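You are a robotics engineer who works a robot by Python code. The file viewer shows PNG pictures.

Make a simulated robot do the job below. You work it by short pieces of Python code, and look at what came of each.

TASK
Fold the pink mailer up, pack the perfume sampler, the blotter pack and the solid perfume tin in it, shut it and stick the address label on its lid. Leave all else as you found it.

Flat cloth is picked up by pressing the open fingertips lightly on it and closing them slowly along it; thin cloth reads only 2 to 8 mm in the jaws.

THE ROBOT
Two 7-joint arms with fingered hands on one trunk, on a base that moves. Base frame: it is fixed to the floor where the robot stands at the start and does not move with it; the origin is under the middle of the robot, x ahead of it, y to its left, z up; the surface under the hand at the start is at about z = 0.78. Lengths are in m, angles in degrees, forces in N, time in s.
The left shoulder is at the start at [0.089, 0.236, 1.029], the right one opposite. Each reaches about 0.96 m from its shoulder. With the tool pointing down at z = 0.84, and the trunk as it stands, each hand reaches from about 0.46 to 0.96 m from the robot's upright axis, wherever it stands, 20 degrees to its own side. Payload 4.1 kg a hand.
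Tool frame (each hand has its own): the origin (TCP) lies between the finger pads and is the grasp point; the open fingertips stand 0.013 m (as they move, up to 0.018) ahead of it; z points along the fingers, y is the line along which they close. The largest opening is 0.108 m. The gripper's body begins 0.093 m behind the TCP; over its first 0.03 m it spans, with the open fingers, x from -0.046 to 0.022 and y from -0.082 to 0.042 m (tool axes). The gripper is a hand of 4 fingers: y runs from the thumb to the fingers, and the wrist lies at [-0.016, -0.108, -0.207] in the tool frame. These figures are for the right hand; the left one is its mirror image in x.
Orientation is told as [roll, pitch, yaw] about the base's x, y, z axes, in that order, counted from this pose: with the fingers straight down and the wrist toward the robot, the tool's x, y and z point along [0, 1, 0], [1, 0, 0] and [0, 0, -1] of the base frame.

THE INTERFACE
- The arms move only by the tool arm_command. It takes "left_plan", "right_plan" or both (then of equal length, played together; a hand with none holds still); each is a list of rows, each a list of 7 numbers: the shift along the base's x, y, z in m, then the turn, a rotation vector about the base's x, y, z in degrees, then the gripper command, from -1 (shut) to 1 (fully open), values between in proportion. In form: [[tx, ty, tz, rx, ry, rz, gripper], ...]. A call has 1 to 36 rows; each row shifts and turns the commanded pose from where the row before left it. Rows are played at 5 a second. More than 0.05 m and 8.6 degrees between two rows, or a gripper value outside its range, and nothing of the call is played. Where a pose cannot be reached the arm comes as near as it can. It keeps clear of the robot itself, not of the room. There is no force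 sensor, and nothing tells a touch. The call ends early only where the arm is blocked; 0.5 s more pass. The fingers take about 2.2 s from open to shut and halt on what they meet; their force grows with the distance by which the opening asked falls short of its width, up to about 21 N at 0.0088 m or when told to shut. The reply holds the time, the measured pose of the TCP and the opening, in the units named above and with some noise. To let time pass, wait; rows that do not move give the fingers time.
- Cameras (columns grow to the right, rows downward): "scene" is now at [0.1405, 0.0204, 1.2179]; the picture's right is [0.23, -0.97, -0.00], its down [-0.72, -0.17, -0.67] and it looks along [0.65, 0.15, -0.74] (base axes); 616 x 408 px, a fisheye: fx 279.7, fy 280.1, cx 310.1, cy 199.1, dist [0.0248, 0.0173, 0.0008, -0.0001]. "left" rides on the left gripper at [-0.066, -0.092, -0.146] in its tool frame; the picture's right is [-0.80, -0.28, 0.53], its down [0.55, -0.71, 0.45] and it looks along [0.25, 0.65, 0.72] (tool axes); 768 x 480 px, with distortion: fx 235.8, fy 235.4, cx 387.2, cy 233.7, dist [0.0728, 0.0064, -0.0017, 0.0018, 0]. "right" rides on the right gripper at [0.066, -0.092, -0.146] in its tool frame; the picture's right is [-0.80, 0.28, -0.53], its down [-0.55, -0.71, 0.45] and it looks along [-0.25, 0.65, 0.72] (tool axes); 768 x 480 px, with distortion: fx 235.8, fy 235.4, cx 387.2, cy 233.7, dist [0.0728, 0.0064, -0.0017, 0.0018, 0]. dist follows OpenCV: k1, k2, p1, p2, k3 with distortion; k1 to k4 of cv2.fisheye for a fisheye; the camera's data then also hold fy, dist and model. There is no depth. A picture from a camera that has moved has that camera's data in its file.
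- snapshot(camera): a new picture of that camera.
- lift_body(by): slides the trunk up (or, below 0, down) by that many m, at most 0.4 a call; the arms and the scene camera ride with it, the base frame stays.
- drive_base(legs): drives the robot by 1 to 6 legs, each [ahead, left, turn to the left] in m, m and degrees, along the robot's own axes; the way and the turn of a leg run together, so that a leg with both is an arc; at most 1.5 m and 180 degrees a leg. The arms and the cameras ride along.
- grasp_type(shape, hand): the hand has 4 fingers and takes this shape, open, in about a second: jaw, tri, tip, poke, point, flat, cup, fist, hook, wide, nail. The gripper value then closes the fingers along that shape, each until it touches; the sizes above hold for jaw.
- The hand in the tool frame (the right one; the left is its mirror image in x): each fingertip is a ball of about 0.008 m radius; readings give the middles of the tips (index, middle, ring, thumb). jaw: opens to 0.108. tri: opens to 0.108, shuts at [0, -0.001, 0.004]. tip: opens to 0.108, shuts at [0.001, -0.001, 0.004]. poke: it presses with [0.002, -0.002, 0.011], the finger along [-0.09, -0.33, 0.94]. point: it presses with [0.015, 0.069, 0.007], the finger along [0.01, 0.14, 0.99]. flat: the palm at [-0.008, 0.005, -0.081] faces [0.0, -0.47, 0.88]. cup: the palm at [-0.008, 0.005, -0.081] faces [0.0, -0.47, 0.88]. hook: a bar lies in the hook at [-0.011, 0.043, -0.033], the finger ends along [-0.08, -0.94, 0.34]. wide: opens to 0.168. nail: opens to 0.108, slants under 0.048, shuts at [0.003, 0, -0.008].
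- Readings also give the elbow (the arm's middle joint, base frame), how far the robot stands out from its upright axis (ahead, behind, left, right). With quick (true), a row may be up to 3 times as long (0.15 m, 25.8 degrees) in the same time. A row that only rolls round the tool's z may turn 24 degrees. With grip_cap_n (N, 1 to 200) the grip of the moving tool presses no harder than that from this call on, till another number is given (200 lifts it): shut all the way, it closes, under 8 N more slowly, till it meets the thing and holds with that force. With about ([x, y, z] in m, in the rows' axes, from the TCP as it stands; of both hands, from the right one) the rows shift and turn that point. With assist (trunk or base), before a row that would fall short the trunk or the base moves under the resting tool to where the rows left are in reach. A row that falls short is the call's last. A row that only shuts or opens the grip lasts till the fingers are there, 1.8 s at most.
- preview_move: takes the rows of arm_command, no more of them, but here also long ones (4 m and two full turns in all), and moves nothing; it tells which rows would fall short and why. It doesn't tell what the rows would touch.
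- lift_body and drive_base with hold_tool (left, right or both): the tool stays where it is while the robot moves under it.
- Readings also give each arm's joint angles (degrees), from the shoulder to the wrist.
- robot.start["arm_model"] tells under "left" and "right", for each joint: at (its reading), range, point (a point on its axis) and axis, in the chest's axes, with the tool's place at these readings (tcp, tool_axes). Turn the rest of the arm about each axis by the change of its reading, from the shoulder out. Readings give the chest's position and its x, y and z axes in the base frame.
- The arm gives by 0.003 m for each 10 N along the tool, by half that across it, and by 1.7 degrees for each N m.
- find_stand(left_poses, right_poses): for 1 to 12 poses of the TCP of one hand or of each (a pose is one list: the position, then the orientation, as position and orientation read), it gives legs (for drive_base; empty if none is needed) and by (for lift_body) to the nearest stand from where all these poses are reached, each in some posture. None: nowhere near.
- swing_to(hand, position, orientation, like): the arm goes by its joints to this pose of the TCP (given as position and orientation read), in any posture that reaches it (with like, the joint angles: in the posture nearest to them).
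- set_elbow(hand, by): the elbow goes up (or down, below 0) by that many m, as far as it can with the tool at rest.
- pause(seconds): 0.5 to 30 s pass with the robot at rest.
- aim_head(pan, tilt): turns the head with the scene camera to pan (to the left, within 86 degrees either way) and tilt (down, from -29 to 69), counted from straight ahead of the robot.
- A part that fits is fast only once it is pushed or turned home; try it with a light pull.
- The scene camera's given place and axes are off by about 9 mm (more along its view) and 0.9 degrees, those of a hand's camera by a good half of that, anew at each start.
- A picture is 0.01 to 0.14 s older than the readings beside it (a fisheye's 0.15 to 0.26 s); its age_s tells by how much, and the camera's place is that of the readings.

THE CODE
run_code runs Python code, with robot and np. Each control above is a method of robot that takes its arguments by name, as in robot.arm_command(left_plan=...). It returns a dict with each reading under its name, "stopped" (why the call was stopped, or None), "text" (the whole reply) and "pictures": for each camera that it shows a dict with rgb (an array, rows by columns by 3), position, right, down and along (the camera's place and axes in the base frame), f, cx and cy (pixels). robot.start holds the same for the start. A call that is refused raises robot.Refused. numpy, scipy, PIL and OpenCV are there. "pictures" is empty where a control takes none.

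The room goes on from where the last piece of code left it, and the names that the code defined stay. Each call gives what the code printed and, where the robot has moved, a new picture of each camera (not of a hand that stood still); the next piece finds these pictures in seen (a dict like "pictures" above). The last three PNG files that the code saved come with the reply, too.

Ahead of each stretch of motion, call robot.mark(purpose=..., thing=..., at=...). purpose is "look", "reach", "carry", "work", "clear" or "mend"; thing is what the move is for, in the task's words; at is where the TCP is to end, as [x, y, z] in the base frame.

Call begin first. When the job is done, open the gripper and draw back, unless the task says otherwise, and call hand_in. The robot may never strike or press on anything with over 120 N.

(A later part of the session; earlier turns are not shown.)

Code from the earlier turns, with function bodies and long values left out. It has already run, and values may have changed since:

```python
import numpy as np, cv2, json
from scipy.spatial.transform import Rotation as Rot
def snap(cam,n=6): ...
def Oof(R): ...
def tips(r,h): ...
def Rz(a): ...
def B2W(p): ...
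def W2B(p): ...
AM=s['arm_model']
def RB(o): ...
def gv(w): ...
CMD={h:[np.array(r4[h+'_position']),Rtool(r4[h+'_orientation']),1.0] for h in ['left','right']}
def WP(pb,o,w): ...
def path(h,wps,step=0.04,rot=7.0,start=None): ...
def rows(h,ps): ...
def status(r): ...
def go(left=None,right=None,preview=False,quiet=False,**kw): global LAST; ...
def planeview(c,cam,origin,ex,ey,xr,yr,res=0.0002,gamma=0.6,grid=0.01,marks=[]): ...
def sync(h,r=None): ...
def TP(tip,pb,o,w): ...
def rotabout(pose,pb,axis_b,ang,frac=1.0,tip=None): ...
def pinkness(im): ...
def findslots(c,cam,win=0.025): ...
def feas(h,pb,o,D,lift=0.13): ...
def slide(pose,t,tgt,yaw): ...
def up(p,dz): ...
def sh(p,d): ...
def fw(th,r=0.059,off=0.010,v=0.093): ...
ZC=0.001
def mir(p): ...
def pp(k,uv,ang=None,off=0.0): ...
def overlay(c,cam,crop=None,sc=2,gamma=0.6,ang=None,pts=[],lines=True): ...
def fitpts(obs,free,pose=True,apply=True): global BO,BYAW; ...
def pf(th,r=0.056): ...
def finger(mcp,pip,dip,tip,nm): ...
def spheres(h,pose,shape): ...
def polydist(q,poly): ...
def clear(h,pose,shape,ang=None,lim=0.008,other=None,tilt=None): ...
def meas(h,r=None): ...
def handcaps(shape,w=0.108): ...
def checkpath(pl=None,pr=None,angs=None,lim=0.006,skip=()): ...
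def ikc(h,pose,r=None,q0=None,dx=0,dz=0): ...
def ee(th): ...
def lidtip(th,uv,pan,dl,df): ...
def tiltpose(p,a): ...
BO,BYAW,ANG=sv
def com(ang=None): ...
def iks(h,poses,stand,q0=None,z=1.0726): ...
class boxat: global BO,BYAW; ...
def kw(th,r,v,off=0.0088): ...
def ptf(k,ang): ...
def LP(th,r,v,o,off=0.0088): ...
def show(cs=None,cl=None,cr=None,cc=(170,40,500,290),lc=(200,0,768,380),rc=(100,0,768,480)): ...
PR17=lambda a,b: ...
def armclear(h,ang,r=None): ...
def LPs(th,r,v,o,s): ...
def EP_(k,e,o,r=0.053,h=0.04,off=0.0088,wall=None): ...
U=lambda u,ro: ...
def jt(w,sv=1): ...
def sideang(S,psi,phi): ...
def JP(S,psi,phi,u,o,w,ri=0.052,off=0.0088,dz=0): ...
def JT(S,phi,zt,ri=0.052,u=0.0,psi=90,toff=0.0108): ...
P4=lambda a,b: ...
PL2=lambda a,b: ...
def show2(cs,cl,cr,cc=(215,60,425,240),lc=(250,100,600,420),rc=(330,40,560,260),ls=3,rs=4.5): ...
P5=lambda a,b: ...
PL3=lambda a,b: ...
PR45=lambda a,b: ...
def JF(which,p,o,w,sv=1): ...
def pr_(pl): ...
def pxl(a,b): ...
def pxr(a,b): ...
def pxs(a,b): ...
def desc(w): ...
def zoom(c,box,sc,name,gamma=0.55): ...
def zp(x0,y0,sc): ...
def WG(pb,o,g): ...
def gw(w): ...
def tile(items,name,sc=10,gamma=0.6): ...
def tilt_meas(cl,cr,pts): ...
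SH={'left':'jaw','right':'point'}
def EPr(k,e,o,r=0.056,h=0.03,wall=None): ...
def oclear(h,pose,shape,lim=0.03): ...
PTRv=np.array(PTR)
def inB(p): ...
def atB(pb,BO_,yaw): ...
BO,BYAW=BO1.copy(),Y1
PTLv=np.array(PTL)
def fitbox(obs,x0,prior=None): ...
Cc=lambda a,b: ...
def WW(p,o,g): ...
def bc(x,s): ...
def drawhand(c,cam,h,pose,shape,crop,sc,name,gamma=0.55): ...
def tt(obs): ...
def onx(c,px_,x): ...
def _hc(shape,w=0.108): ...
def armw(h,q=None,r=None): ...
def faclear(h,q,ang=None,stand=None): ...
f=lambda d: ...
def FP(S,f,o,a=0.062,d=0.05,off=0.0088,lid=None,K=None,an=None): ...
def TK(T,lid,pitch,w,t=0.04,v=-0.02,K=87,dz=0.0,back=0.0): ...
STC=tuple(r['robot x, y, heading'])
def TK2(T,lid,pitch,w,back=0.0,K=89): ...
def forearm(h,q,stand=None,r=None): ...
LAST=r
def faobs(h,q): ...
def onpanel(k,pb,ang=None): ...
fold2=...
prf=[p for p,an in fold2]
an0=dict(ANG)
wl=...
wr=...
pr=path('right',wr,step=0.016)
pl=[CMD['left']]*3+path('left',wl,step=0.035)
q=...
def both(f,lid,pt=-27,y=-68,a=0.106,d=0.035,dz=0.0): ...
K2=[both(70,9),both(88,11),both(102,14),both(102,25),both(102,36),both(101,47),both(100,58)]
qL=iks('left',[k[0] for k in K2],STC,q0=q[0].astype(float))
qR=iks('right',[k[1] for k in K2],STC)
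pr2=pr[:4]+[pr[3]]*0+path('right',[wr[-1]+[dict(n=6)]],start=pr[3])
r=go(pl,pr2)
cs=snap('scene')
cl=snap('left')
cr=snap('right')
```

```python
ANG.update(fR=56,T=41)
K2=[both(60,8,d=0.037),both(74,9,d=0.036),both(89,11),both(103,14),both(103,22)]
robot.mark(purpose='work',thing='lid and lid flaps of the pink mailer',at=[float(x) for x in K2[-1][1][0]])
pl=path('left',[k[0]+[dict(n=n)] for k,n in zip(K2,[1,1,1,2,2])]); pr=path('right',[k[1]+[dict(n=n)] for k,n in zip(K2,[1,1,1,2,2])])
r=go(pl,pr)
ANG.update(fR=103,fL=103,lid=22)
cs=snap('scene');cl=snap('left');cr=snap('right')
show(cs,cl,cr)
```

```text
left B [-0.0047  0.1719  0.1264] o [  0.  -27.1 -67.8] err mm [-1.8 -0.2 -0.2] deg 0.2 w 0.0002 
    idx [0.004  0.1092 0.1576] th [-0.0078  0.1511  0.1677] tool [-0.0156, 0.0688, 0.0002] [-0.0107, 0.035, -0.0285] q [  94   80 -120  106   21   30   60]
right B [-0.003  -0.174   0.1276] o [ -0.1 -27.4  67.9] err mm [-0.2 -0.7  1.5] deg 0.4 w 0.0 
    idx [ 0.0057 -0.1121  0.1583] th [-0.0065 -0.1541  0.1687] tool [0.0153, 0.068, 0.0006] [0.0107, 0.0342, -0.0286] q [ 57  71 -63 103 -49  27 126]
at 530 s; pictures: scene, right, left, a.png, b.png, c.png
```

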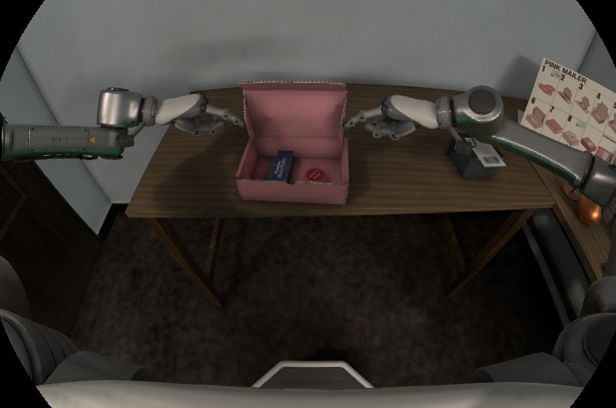

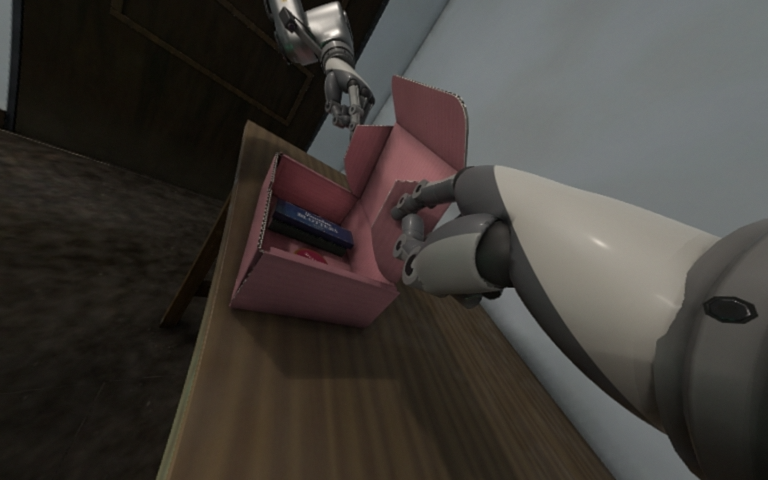

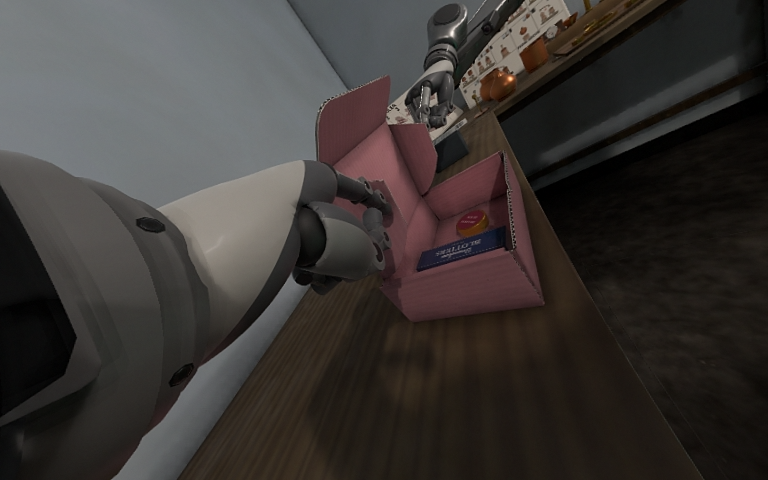

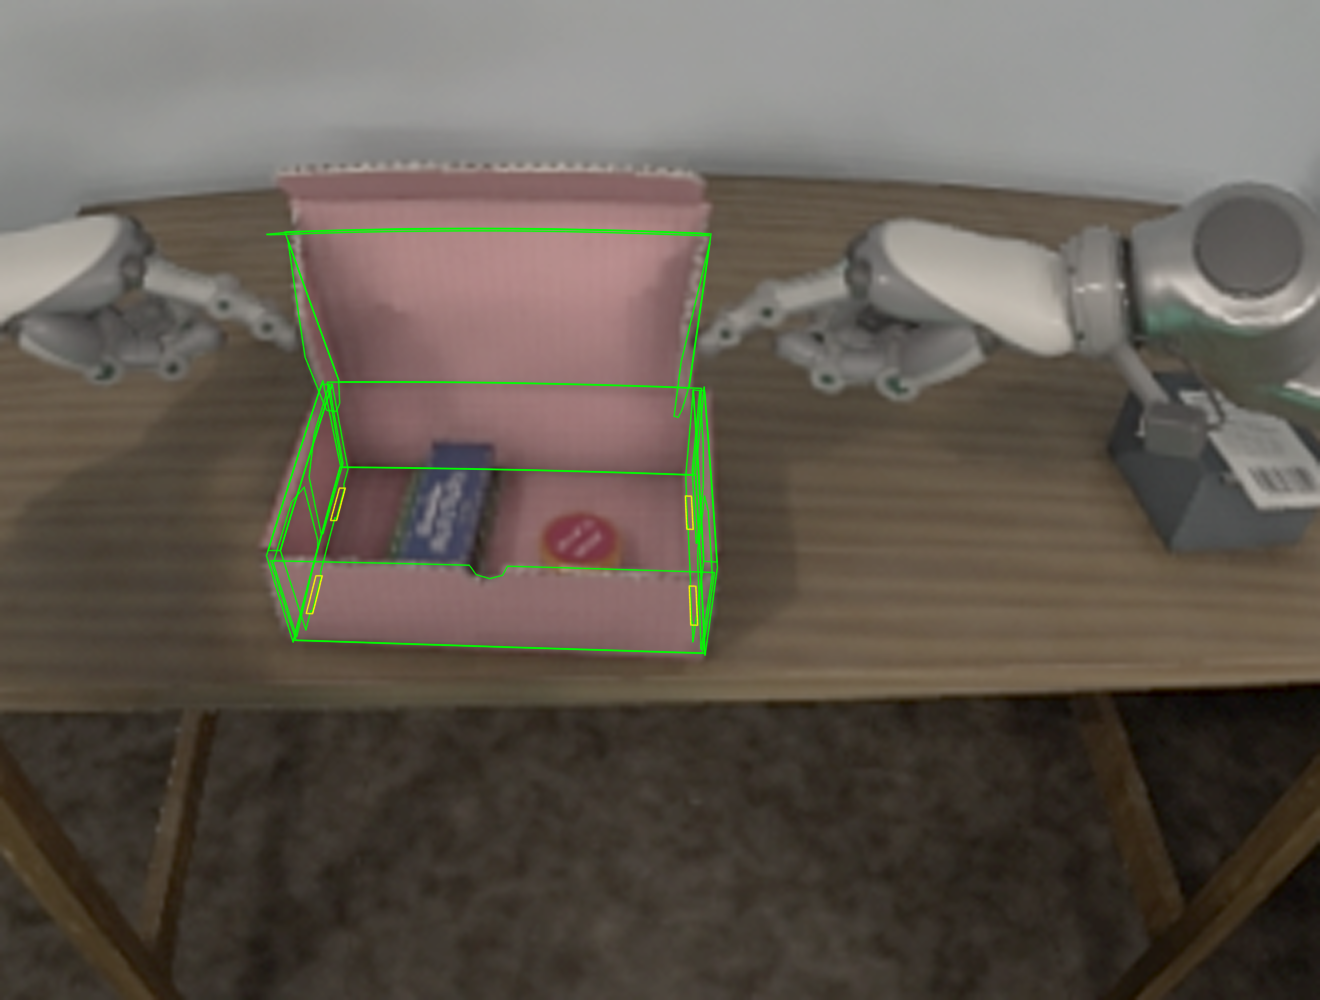

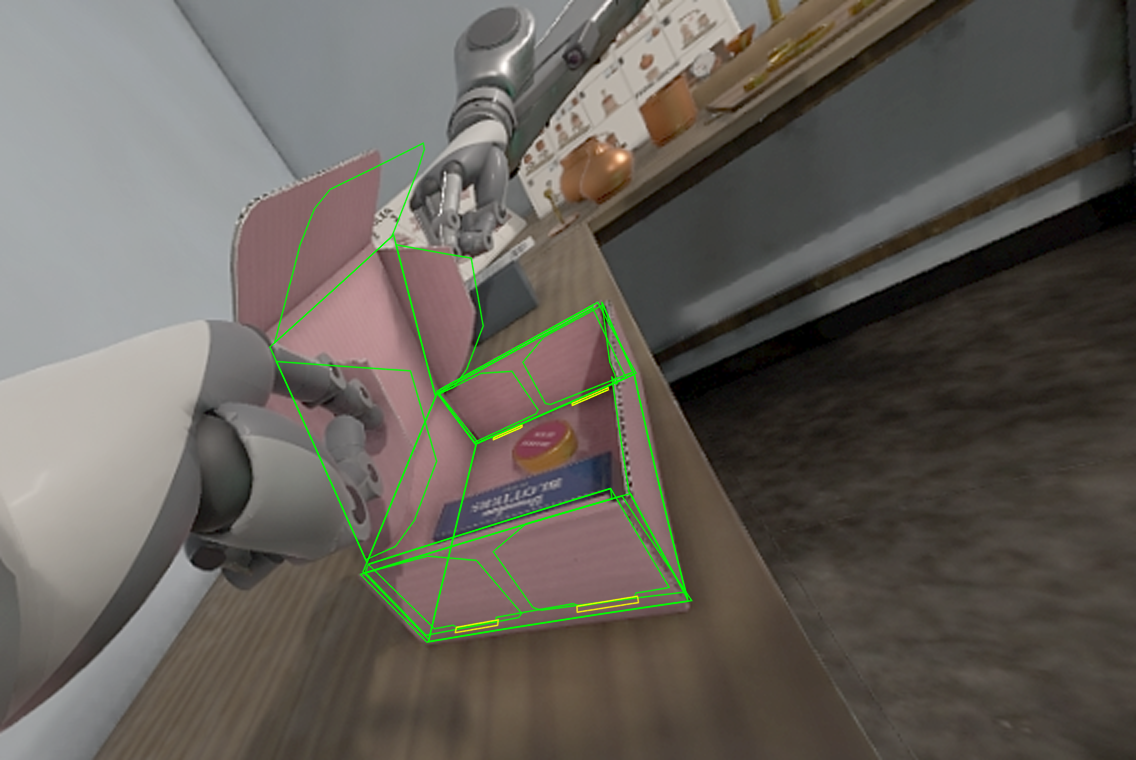

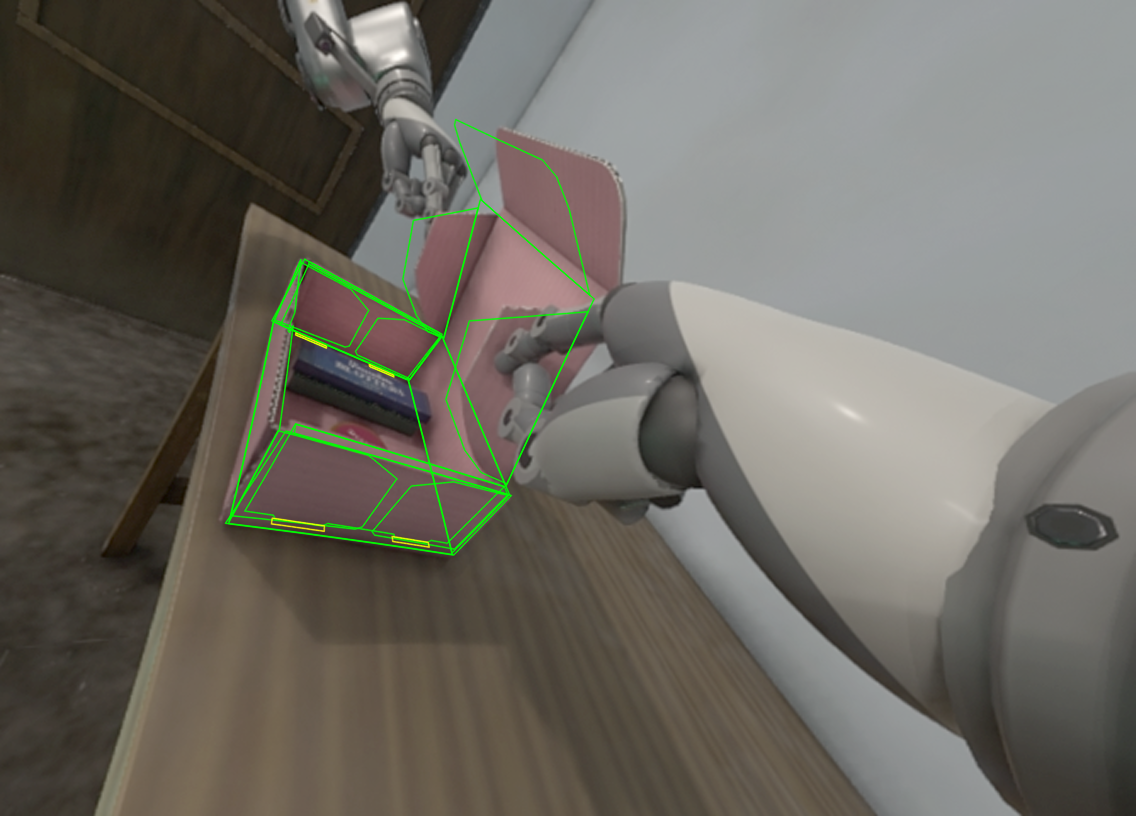

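```python
a=zp(200,0,2); b=zp(170,40,4); c=zp(100,0,1.7)
obs=[(cl,'left','base',(-0.0775,0.1205),a(688,609)),(cl,'left','base',(0.0775,0.1205),a(428,641)),(cl,'left','T',(0.2965,-0.105),a(374,246)),(cl,'left','fR',(0.267,-0.1715),a(449,246)),(cl,'left','fL',(0.267,0.1715),a(372,361)),(cl,'left','T',(0.358,-0.099),a(378,152)),
(cr,'right','base',(-0.0775,-0.1205),c(223,521)),(cr,'right','base',(0.0775,-0.1205),c(453,552)),(cr,'right','T',(0.2965,0.105),c(504,211)),(cr,'right','fR',(0.267,-0.1715),c(501,307)),(cr,'right','fL',(0.267,0.1715),c(431,217)),(cr,'right','T',(0.358,0.099),c(498,130)),
(cs,'scene','base',(-0.0775,-0.1195),b(704,658)),(cs,'scene','base',(-0.0775,0.1195),b(293,641)),(cs,'scene','T',(0.2965,-0.105),b(700,203)),(cs,'scene','T',(0.2965,0.105),b(300,199))]
ANG['lid']=12
fitpts(obs,['lid','fR','fL','T'])
print(onpanel('fR',W2B(tips(LAST,'right'))[0])-[0.1475,-0.11,0],onpanel('fL',W2B(tips(LAST,'left'))[0])-[0.1475,0.11,0])
```

```text
shift mm [-0.9  0.9] turn -0.8 {'lid': np.float64(13.6), 'fR': np.float64(102.2), 'fL': np.float64(103.4), 'T': np.float64(34.0)} res [ 0.8 -1.6 -1.2  0.8 -2.  -1.2 -0.2  3.  -0.8  1.2 -0.6  0.1 -1.4 -0.2 -1.4  2.  -1.  -1.5 -0.9  2.2  2.3 -0.2 -0.6 -0.4 -0.7 -0.1 -0.8 -0.3 -0.2  0.6  0.2
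  0.7]
[ 0.0994 -0.0472 -0.0131] [ 0.0997  0.0527 -0.011 ]
at 530 s; pictures: none, as the robot has not moved
```

```python
ANG.update(T=38,lid=13)
print([(n,np.round(a_,0).tolist(),np.round(b_,0).tolist(),r_) for n,a_,b_,r_ in handcaps('jaw',0.06)])
def thumbtip(w): return np.array([c for c in handcaps('jaw',w) if c[0]=='t2'][0][2],float)/1000
def rotlid(pose,dl):
    R,t=ptf('K',ANG); c=B2W(pp('K',(0.1475,0))[0]); ax=Rz(BYAW)@[0,-1,0]
    Q=Rot.from_rotvec(ax*dl,degrees=True).as_matrix()
    return [c+Q@(pose[0]-c),Q@pose[1],pose[2]]
def fixR(o,w,f=100,a=0.105,d=0.033,lid=13,roll=0,off=0.0105):
    an=dict(ANG); an.update(fR=f,lid=lid)
    p=pp('fR',(0.1475+a,-(0.11+d)),an,-off)[0]
    R=Rot.from_rotvec(Rz(BYAW)@[0,1,0]*roll,degrees=True).as_matrix()@RB(o)
    return [B2W(p)-R@thumbtip(w),R,gv(w)],an
for o,roll in [((0,-50,65),8),((0,-45,65),12),((0,-50,75),15),((0,-42,70),15)]:
  for w in [0.06,0.07,0.08]:
    p,an=fixR(o,w,roll=roll)
    print(o,roll,w,clear('right',p,'jaw',an,0.014))
```

```text
[('palm', [8, 25, -93], [-1.0, -45.0, -132.0], 17), ('palm', [-12, 25, -93], [-13.0, -45.0, -132.0], 17), ('palm', [-32, 25, -93], [-25.0, -45.0, -132.0], 17), ('flange', [-16, -62, -147], [-16, -75, -164], 38), ('wrist', [-16, -108, -207], [-16, -108, -207], 65), ('cam', [66, -94, -148], [72, -108, -165], 17), ('cam', [60, -100, -160], [10, -80, -168], 9), ('i1', [12, 37, -84], [11.0, 47.0, -38.0], 10), ('i2', [11.0, 47.0, -38.0], [10.0, 44.0, -10.0], 8.7), ('i3', [10.0, 44.0, -10.0], [9.0, 38.0, 4.0], 7.8), ('m1', [-10, 36, -84], [-10.0, 58.0, -36.0], 10), ('m2', [-10.0, 58.0, -36.0], [-10.0, 48.0, -6.0], 8.7), ('m3', [-10.0, 48.0, -6.0], [-10.0, 38.0, 4.0], 7.8), ('r1', [-31, 31, -86], [-29.0, 54.0, -43.0], 10), ('r2', [-29.0, 54.0, -43.0], [-28.0, 46.0, -13.0], 8.7),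 ('r3', [-28.0, 46.0, -13.0], [-28.0, 38.0, 0.0], 7.8), ('t0', [-2, -36, -95], [-1.0, -50.0, -54.0], 15), ('t1', [-1.0, -50.0, -54.0], [-3.0, -47.0, -20.0], 11.5), ('t2', [-3.0, -47.0, -20.0], [-4.0, -38.0, 2.0], 9)]
(0, -50, 65) 8 0.06 {'T:i3': -7, 'T:i2': -1, 'lid:i3': 0, 'fR:t2': 1, 'lid:m3': 2, 'T:m3': 2, 'T:i1': 10, 'lid:i2': 11, 'lid:m2': 11, 'T:m2': 11}
(0, -50, 65) 8 0.07 {'T:i3': -2, 'fR:t2': 1, 'lid:i3': 4, 'T:i2': 6, 'lid:m3': 7, 'T:m3': 7}
(0, -50, 65) 8 0.08 {'fR:t2': 1, 'T:i3': 5, 'lid:i3': 10, 'T:i2': 14}
(0, -45, 65) 12 0.06 {'T:i3': -9, 'lid:i3': -6, 'T:i2': -1, 'fR:t2': 1, 'lid:i2': 4, 'lid:m3': 4, 'T:m3': 7, 'lid:m2': 11, 'T:m2': 11, 'T:i1': 13}
(0, -45, 65) 12 0.07 {'lid:i3': -4, 'T:i3': -4, 'fR:t2': 1, 'T:i2': 6, 'lid:m3': 9, 'lid:i2': 10, 'T:m3': 10}
(0, -45, 65) 12 0.08 {'fR:t2': 1, 'T:i3': 3, 'lid:i3': 4, 'T:i2': 13}
(0, -50, 75) 15 0.06 {'T:i3': -8, 'T:i2': -1, 'lid:m3': 0, 'T:m3': 0, 'lid:i3': 1, 'fR:t2': 1, 'lid:m2': 9, 'T:m2': 9, 'lid:i2': 11, 'T:i1': 14}
(0, -50, 75) 15 0.07 {'T:i3': -4, 'fR:t2': 1, 'lid:i3': 4, 'lid:m3': 5, 'T:m3': 5, 'T:i2': 6}
(0, -50, 75) 15 0.08 {'fR:t2': 1, 'T:i3': 3, 'lid:i3': 10, 'lid:m3': 11, 'T:m3': 11, 'T:i2': 13}
(0, -42, 70) 15 0.06 {'T:i3': -8, 'lid:i3': -4, 'T:i2': -4, 'lid:i2': 1, 'fR:t2': 1, 'lid:m3': 2, 'T:m3': 6, 'lid:m2': 8, 'T:m2': 8, 'T:i1': 13}
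(0, -42, 70) 15 0.07 {'T:i3': -8, 'lid:i3': -7, 'fR:t2': 1, 'T:i2': 3, 'lid:i2': 6, 'lid:m3': 7, 'T:m3': 8, 'lid:m2': 13, 'T:m2': 13}
(0, -42, 70) 15 0.08 {'lid:i3': -1, 'T:i3': -1, 'fR:t2': 1, 'T:i2': 9, 'lid:m3': 11, 'lid:i2': 12, 'T:m3': 12}
at 530 s; pictures: none, as the robot has not moved
```

```python
def idxtip(w): return np.array([c for c in handcaps('jaw',w) if c[0]=='i3'][0][2],float)/1000
def lowerR(P0,l0,l,w,frac=0.7,dz=0.0,du=0.0):
    rg=rotlid(P0,l-l0); it=rg[0]+rg[1]@idxtip(w)
    R=rotlid(P0,(l-l0)*frac)[1]
    return [it-R@idxtip(w)+Rz(BYAW)@[du,0,dz],R,P0[2]]
def fatab(h,q):
    P=forearm(h,q,STC); P=np.vstack([P[:8],np.linspace(P[7],P[8],6),P[9:]])
    return round((np.hypot(np.maximum(0.321-P[:,0],0),np.maximum(P[:,2]-0.78,0)).min()-0.045)*1000)
W=0.072
P0,an=fixR((0,-50,70),W,roll=12,a=0.104,d=0.031)
print('idx on T',onpanel('T',W2B(P0[0]+P0[1]@idxtip(W)),an)-[0.2965,0,0])
ps=[lowerR(P0,13,l,W) for l in [13,20,27,34,41,48,55]]
for l,p,q in zip([13,20,27,34,41,48,55],ps,iks('right',ps,STC)):
    an=dict(ANG); an.update(lid=l,fR=100,fL=100)
    th=W2B(p[0]+p[1]@thumbtip(W))
    print(l,Oof(Rz(-BYAW)@p[1]).round(0),'th',onpanel('fR',th,an)-[0.1475,-0.11,0],q,faobs('right',q[0]),fatab('right',q[0]),clear('right',p,'jaw',an,0.012),oclear('right',p,'jaw'))
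```

```text
idx on T [ 0.0092 -0.0567 -0.008 ]
13 [ 16. -45.  58.] th [ 0.104  -0.031  -0.0105] (array([ 56,  59, -60,  98, -23,  19, 111]), np.float64(0.0), 45, array([ 0.14, -0.14,  1.01])) {'disp': 106, 'label': 105} 145 {'T:i3': -1, 'fR:t2': 1, 'lid:i3': 4, 'lid:m3': 9, 'T:i2': 9, 'T:m3': 9} {}
20 [ 10. -47.  63.] th [ 0.1052 -0.033  -0.0109] (array([ 54,  61, -60, 104, -18,  15, 100]), np.float64(0.0), 40, array([ 0.13, -0.15,  1.  ])) {'disp': 117, 'label': 112} 140 {'T:i3': -1, 'fR:t2': 1, 'lid:i3': 4, 'lid:m3': 9, 'T:i2': 9, 'T:m3': 9} {}
27 [  3. -49.  68.] th [ 0.1066 -0.035  -0.0112] (array([ 50,  61, -58, 108, -16,  12,  92]), np.float64(0.0), 35, array([ 0.12, -0.16,  0.98])) {'disp': 122, 'label': 115} 126 {'T:i3': -1, 'fR:t2': 1, 'lid:i3': 4, 'lid:m3': 8, 'T:m3': 8, 'T:i2': 10} {}
34 [ -4. -51.  73.] th [ 0.108  -0.037  -0.0116] (array([ 45,  60, -55, 111, -17,  10,  85]), np.float64(0.0), 32, array([ 0.11, -0.16,  0.96])) {'disp': 128, 'label': 118} 108 {'T:i3': -1, 'fR:t2': 2, 'lid:i3': 4, 'lid:m3': 8, 'T:m3': 8, 'T:i2': 10} {}
41 [-12. -52.  79.] th [ 0.1094 -0.0389 -0.0119] (array([ 41,  58, -52, 113, -19,   9,  79]), np.float64(0.0), 30, array([ 0.09, -0.16,  0.94])) {'disp': 137, 'label': 125} 97 {'T:i3': -1, 'fR:t2': 2, 'lid:i3': 4, 'lid:m3': 7, 'T:m3': 7, 'T:i2': 10} {}
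48 [-20. -53.  85.] th [ 0.111  -0.0407 -0.0122] (array([ 36,  56, -49, 114, -23,  10,  74]), np.float64(0.0), 29, array([ 0.08, -0.16,  0.91])) {'disp': 143, 'label': 131} 80 {'T:i3': -1, 'fR:t2': 2, 'lid:i3': 4, 'lid:m3': 7, 'T:m3': 7, 'T:i2': 10} {}
55 [-28. -53.  92.] th [ 0.1126 -0.0425 -0.0125] (array([ 31,  54, -46, 115, -26,  11,  70]), np.float64(0.0), 29, array([ 0.06, -0.15,  0.89])) {'disp': 152, 'label': 141} 67 {'T:i3': -1, 'fR:t2': 3, 'lid:i3': 4, 'lid:m3': 7, 'T:m3': 7, 'T:i2': 11} {}
at 530 s; pictures: none, as the robot has not moved
```

```python
anr=dict(ANG); anr.update(lid=9,fR=56,fL=57)
wr1=[FP('R',80,(0,-27,-68),a=0.10,d=0.047,lid=11)[0],FP('R',56,(0,-30,-68),a=0.102,d=0.047,lid=9,off=0.016)[0],TP(PTRv,(0.035,-0.175,0.195),(2,-35,66),.108)]
wl1=[FP('L',80,(0,-27,-68),a=0.10,d=0.05,lid=11)[0],FP('L',56,(0,-27,-68),a=0.102,d=0.047,lid=9,off=0.014)[0],FP('L',57,(0,-27,-68),a=0.106,d=0.035,lid=9,off=0.014)[0]]
pr=path('right',[w+[dict(n=2)] for w in wr1]); pl=path('left',[w+[dict(n=2)] for w in wl1])
checkpath(pl[3:],pr[3:],[anr],lim=0.012)
print(clear('right',pr[-1],'jaw',anr,0.03))
A1,_=fixR((0,-50,70),W,f=56,roll=14,a=0.106,d=0.033,lid=9,off=0.035); A1[0]=A1[0]+[0,0,0.006]; A1[2]=gv(0.08)
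A2,_=fixR((0,-50,70),W,f=56,roll=14,a=0.105,d=0.033,lid=9,off=0.016)
pr2=path('right',[A1,A2],start=pr[-1],step=0.025,rot=6)
for p,q in zip(pr2,iks('right',pr2,STC)): print(W2B(p[0]),clear('right',p,'jaw',anr,0.015),q,faobs('right',q[0]))
```

```text
0 L {'fL:i3': 6, 'fL:i2': 9} R {'fR:i3': 9, 'fR:i2': 12}
1 L {'fL:i3': 6, 'fL:i2': 9} R {}
2 L {'fL:i3': 6, 'fL:i2': 9} R {}
{}
[ 0.0346 -0.2122  0.1664] {} (array([ 50,  71, -56,  97, -27,  31, 107]), np.float64(0.0), 46, array([ 0.08, -0.19,  1.03])) {'disp': 88, 'label': 80}
[ 0.043  -0.192   0.1785] {} (array([ 55,  70, -61,  97, -20,  28, 104]), np.float64(0.0), 47, array([ 0.1 , -0.19,  1.04])) {'disp': 93, 'label': 92}
[ 0.0515 -0.1719  0.1905] {'lid:i3': 13} (array([ 58,  69, -65,  97, -13,  27, 101]), np.float64(0.0), 47, array([ 0.11, -0.18,  1.05])) {'disp': 92, 'label': 96}
[ 0.0599 -0.1517  0.2026] {'lid:i3': 13, 'T:i3': 14} (array([ 61,  67, -68,  96,  -7,  25,  98]), np.float64(0.0), 48, array([ 0.13, -0.17,  1.05])) {'disp': 95, 'label': 102}
[ 0.0684 -0.1315  0.2146] {} (array([ 64,  65, -70,  95,  -1,  24,  96]), np.float64(0.0), 48, array([ 0.14, -0.15,  1.05])) {'disp': 108, 'label': 114}
[ 0.058  -0.1157  0.2061] {'fR:t2': 6, 'lid:i3': 10, 'T:i3': 10} (array([ 64,  64, -71,  98,   1,  21,  93]), np.float64(0.0), 45, array([ 0.14, -0.15,  1.05])) {'disp': 113, 'label': 118}
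at 530 s; pictures: none, as the robot has not moved
```

```python
robot.mark(purpose='mend',thing='lid and right lid flap of the pink mailer',at=[float(x) for x in pr2[-1][0]])
r=go(pl,pr,quiet=True)
r=robot.grasp_type(shape='jaw',hand='right'); LAST=r; SH['right']='jaw'
A1,_=fixR((0,-50,70),W,f=56,roll=14,a=0.106,d=0.035,lid=9,off=0.033); A1[0]=A1[0]+[0,0,0.004]; A1[2]=gv(0.076)
pr2=path('right',[A1,A2+[dict(n=2)]],step=0.025,rot=6)
r=go(right=pr2)
ANG.update(anr)
cs=snap('scene');cl=snap('left');cr=snap('right')
show(cs,cl,cr)
```

```text
left B [0.0312 0.2007 0.1424] o [ -0.1 -27.1 -67.9] err mm [-1.3 -1.5 -0.1] deg 0.2 w 0.0002 
    idx [0.0398 0.138  0.1736] th [0.0282 0.1798 0.1837] tool [-0.0156, 0.0688, 0.0002] [-0.0107, 0.035, -0.0285] q [  96   76 -122   95   20   40   64]
right B [ 0.0562 -0.1166  0.2056] o [ 18.2 -43.3  56.5] err mm [-1.8 -0.9 -0.5] deg 0.4 w 0.0719 
    idx [ 0.0658 -0.0823  0.2351] th [ 0.0442 -0.1427  0.1733] tool [0.0098, 0.0449, 0.0051] [-0.0054, -0.0428, 0.0025] q [ 55  59 -53  93 -31  27 120]
at 534 s; pictures: scene, right, left, a.png, b.png, c.png
```

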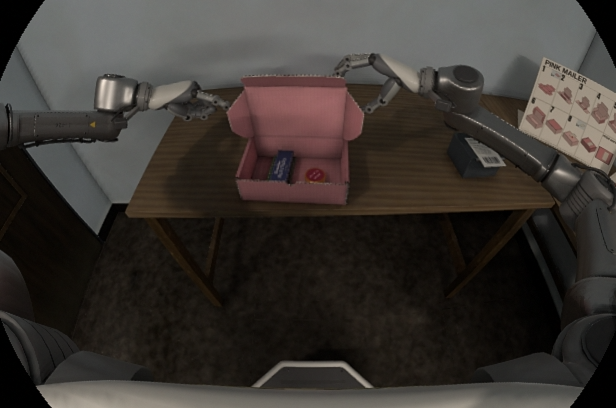

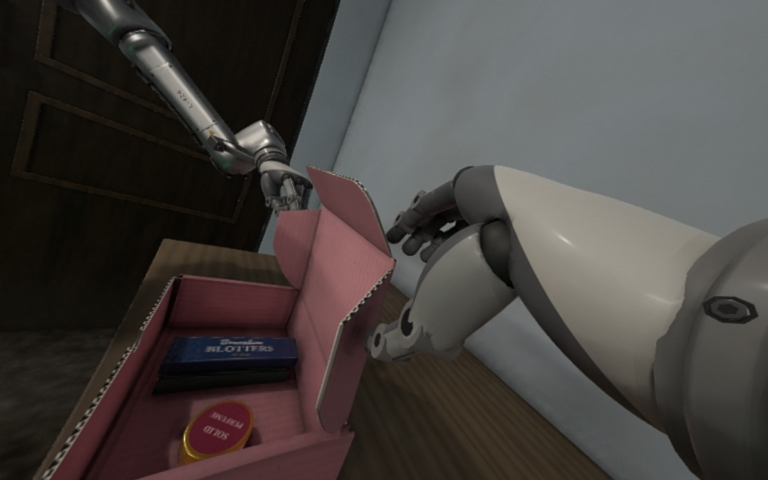

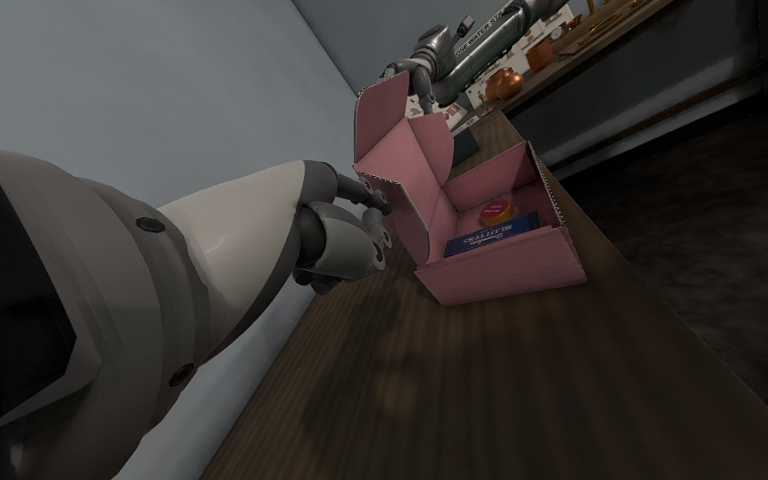

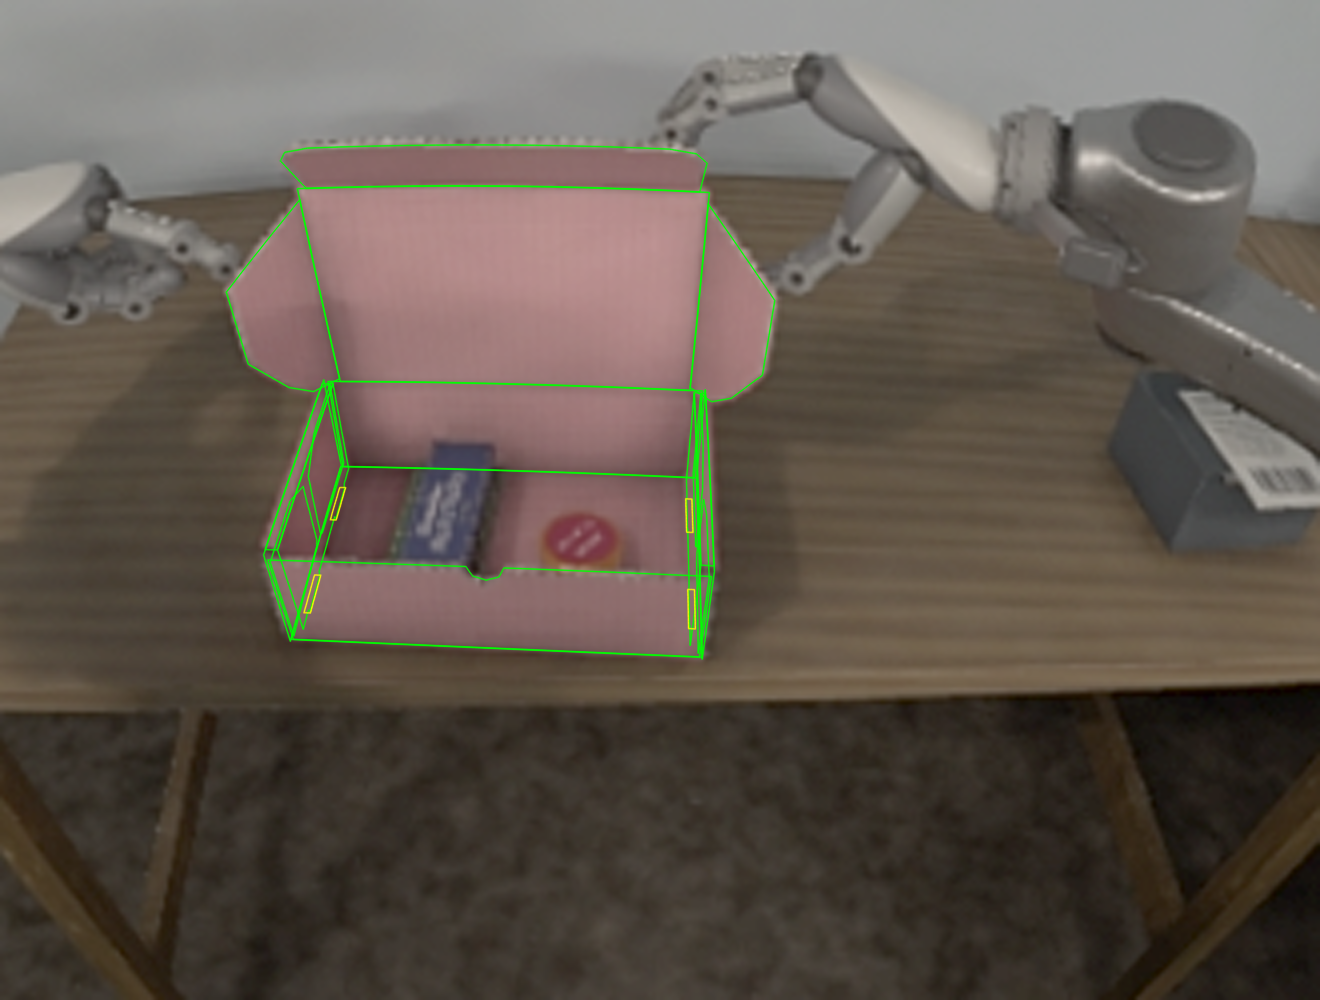

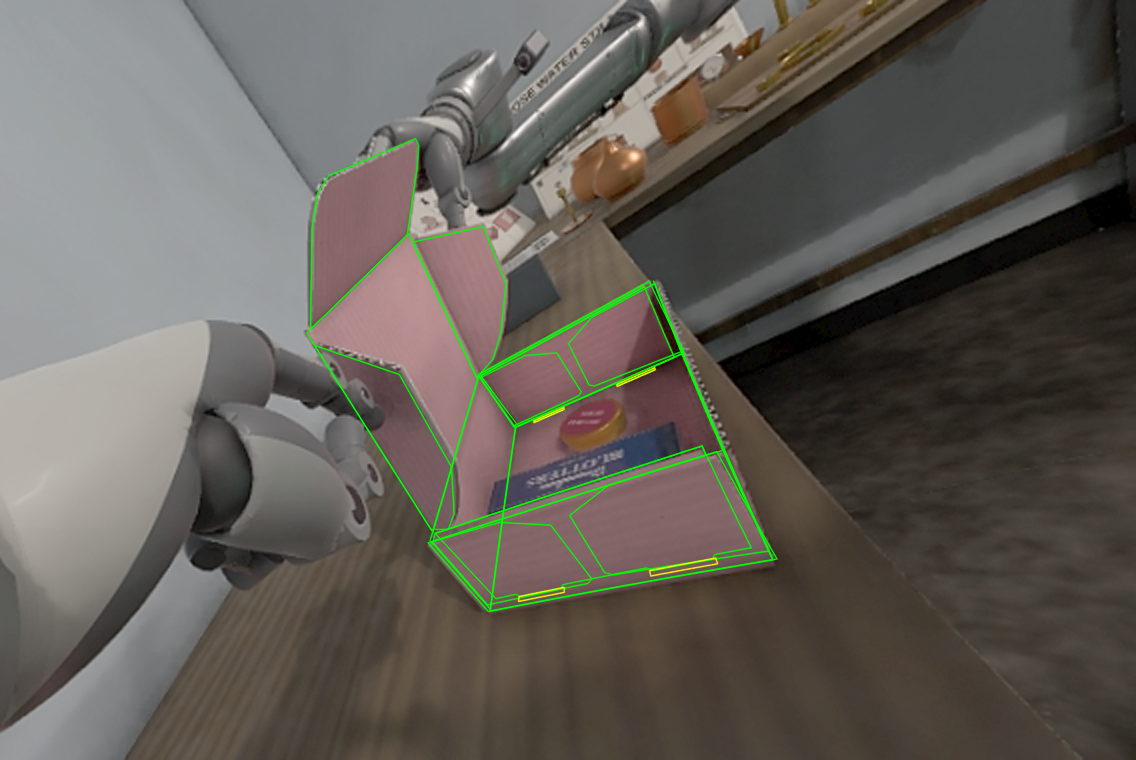

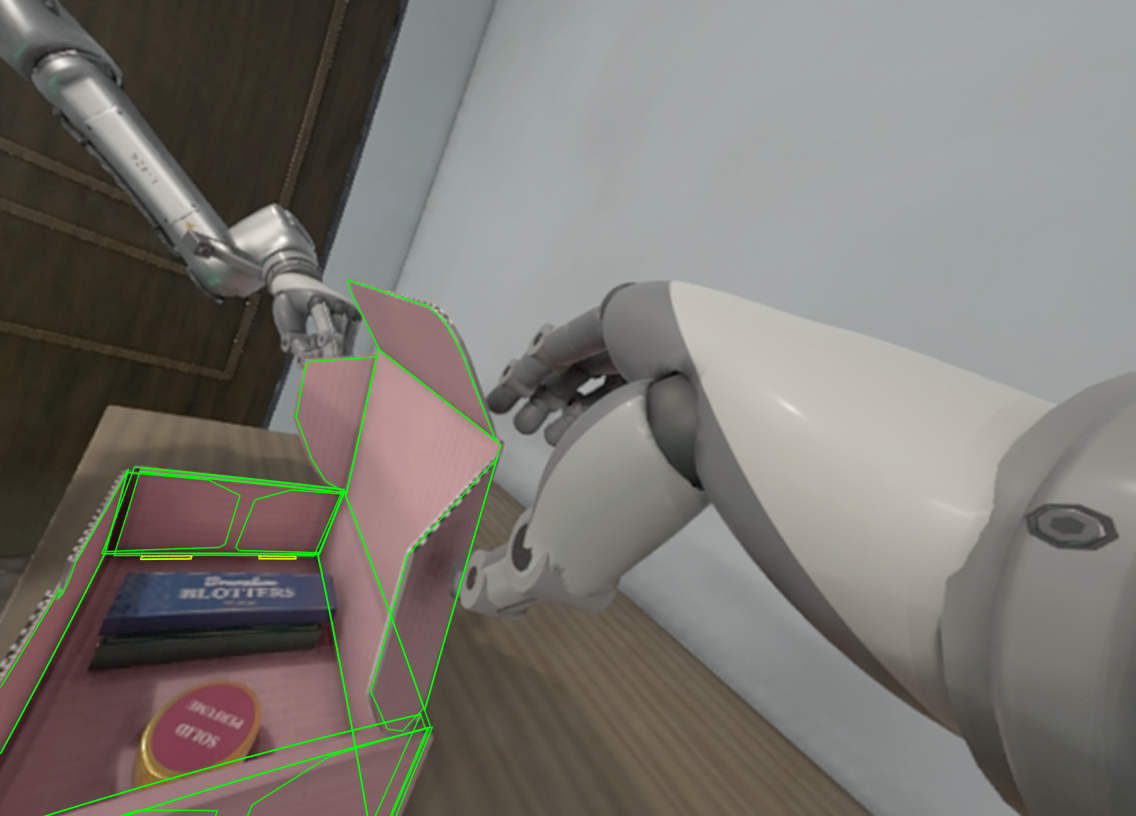

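```python
Pm,_=fixR((0,-50,70),W,f=78,roll=14,a=0.105,d=0.032,lid=9)
P0,an=fixR((0,-50,70),W,f=102,roll=14,a=0.104,d=0.031,lid=9)
print(clear('right',Pm,'jaw',dict(an,fR=78),0.012),clear('right',P0,'jaw',an,0.012))
wr=[Pm+[dict(n=2)],P0+[dict(n=2)],lowerR(P0,9,18,W,dz=-0.0015)+[dict(n=2)],lowerR(P0,9,27,W,dz=-0.0025)+[dict(n=2)]]
wl=[FP('L',f,(0,-27,-68),a=0.105,d=0.034,lid=l)[0]+[dict(n=2)] for f,l in [(78,9),(101,9),(102,17),(102,25)]]
robot.mark(purpose='work',thing='lid and lid flaps of the pink mailer',at=[float(x) for x in wr[-1][0]])
r=go(path('left',wl),path('right',wr))
ANG.update(fR=102,fL=102,lid=27)
cs=snap('scene');cl=snap('left');cr=snap('right')
show(cs,cl,cr)
```

```text
{'fR:t2': 1, 'T:i3': 2, 'lid:i3': 6, 'lid:m3': 11, 'T:i2': 11, 'T:m3': 11} {'T:i3': -2, 'fR:t2': 1, 'lid:i3': 5, 'lid:m3': 8, 'T:i2': 8, 'T:m3': 8}
left B [-0.0075  0.1728  0.1227] o [ -0.1 -27.3 -67.9] err mm [-1.5 -0.2  0.5] deg 0.3 w 0.0002 
    idx [0.001  0.1116 0.1524] th [-0.0105  0.1521  0.1641] tool [-0.0152, 0.0669, 0.0011] [-0.0107, 0.035, -0.0285] q [  94   79 -120  106   21   32   60]
right B [ 0.0008 -0.0887  0.185 ] o [  2.  -49.5  68.4] err mm [-1.6 -0.9  1. ] deg 0.0 w 0.0718 
    idx [ 0.0045 -0.0556  0.217 ] th [-0.0042 -0.1135  0.1513] tool [0.0086, 0.0452, 0.004] [-0.0046, -0.0418, 0.0028] q [ 46  57 -48 105 -41  17 114]
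at 536 s; pictures: scene, right, left, a.png, b.png, c.png
```

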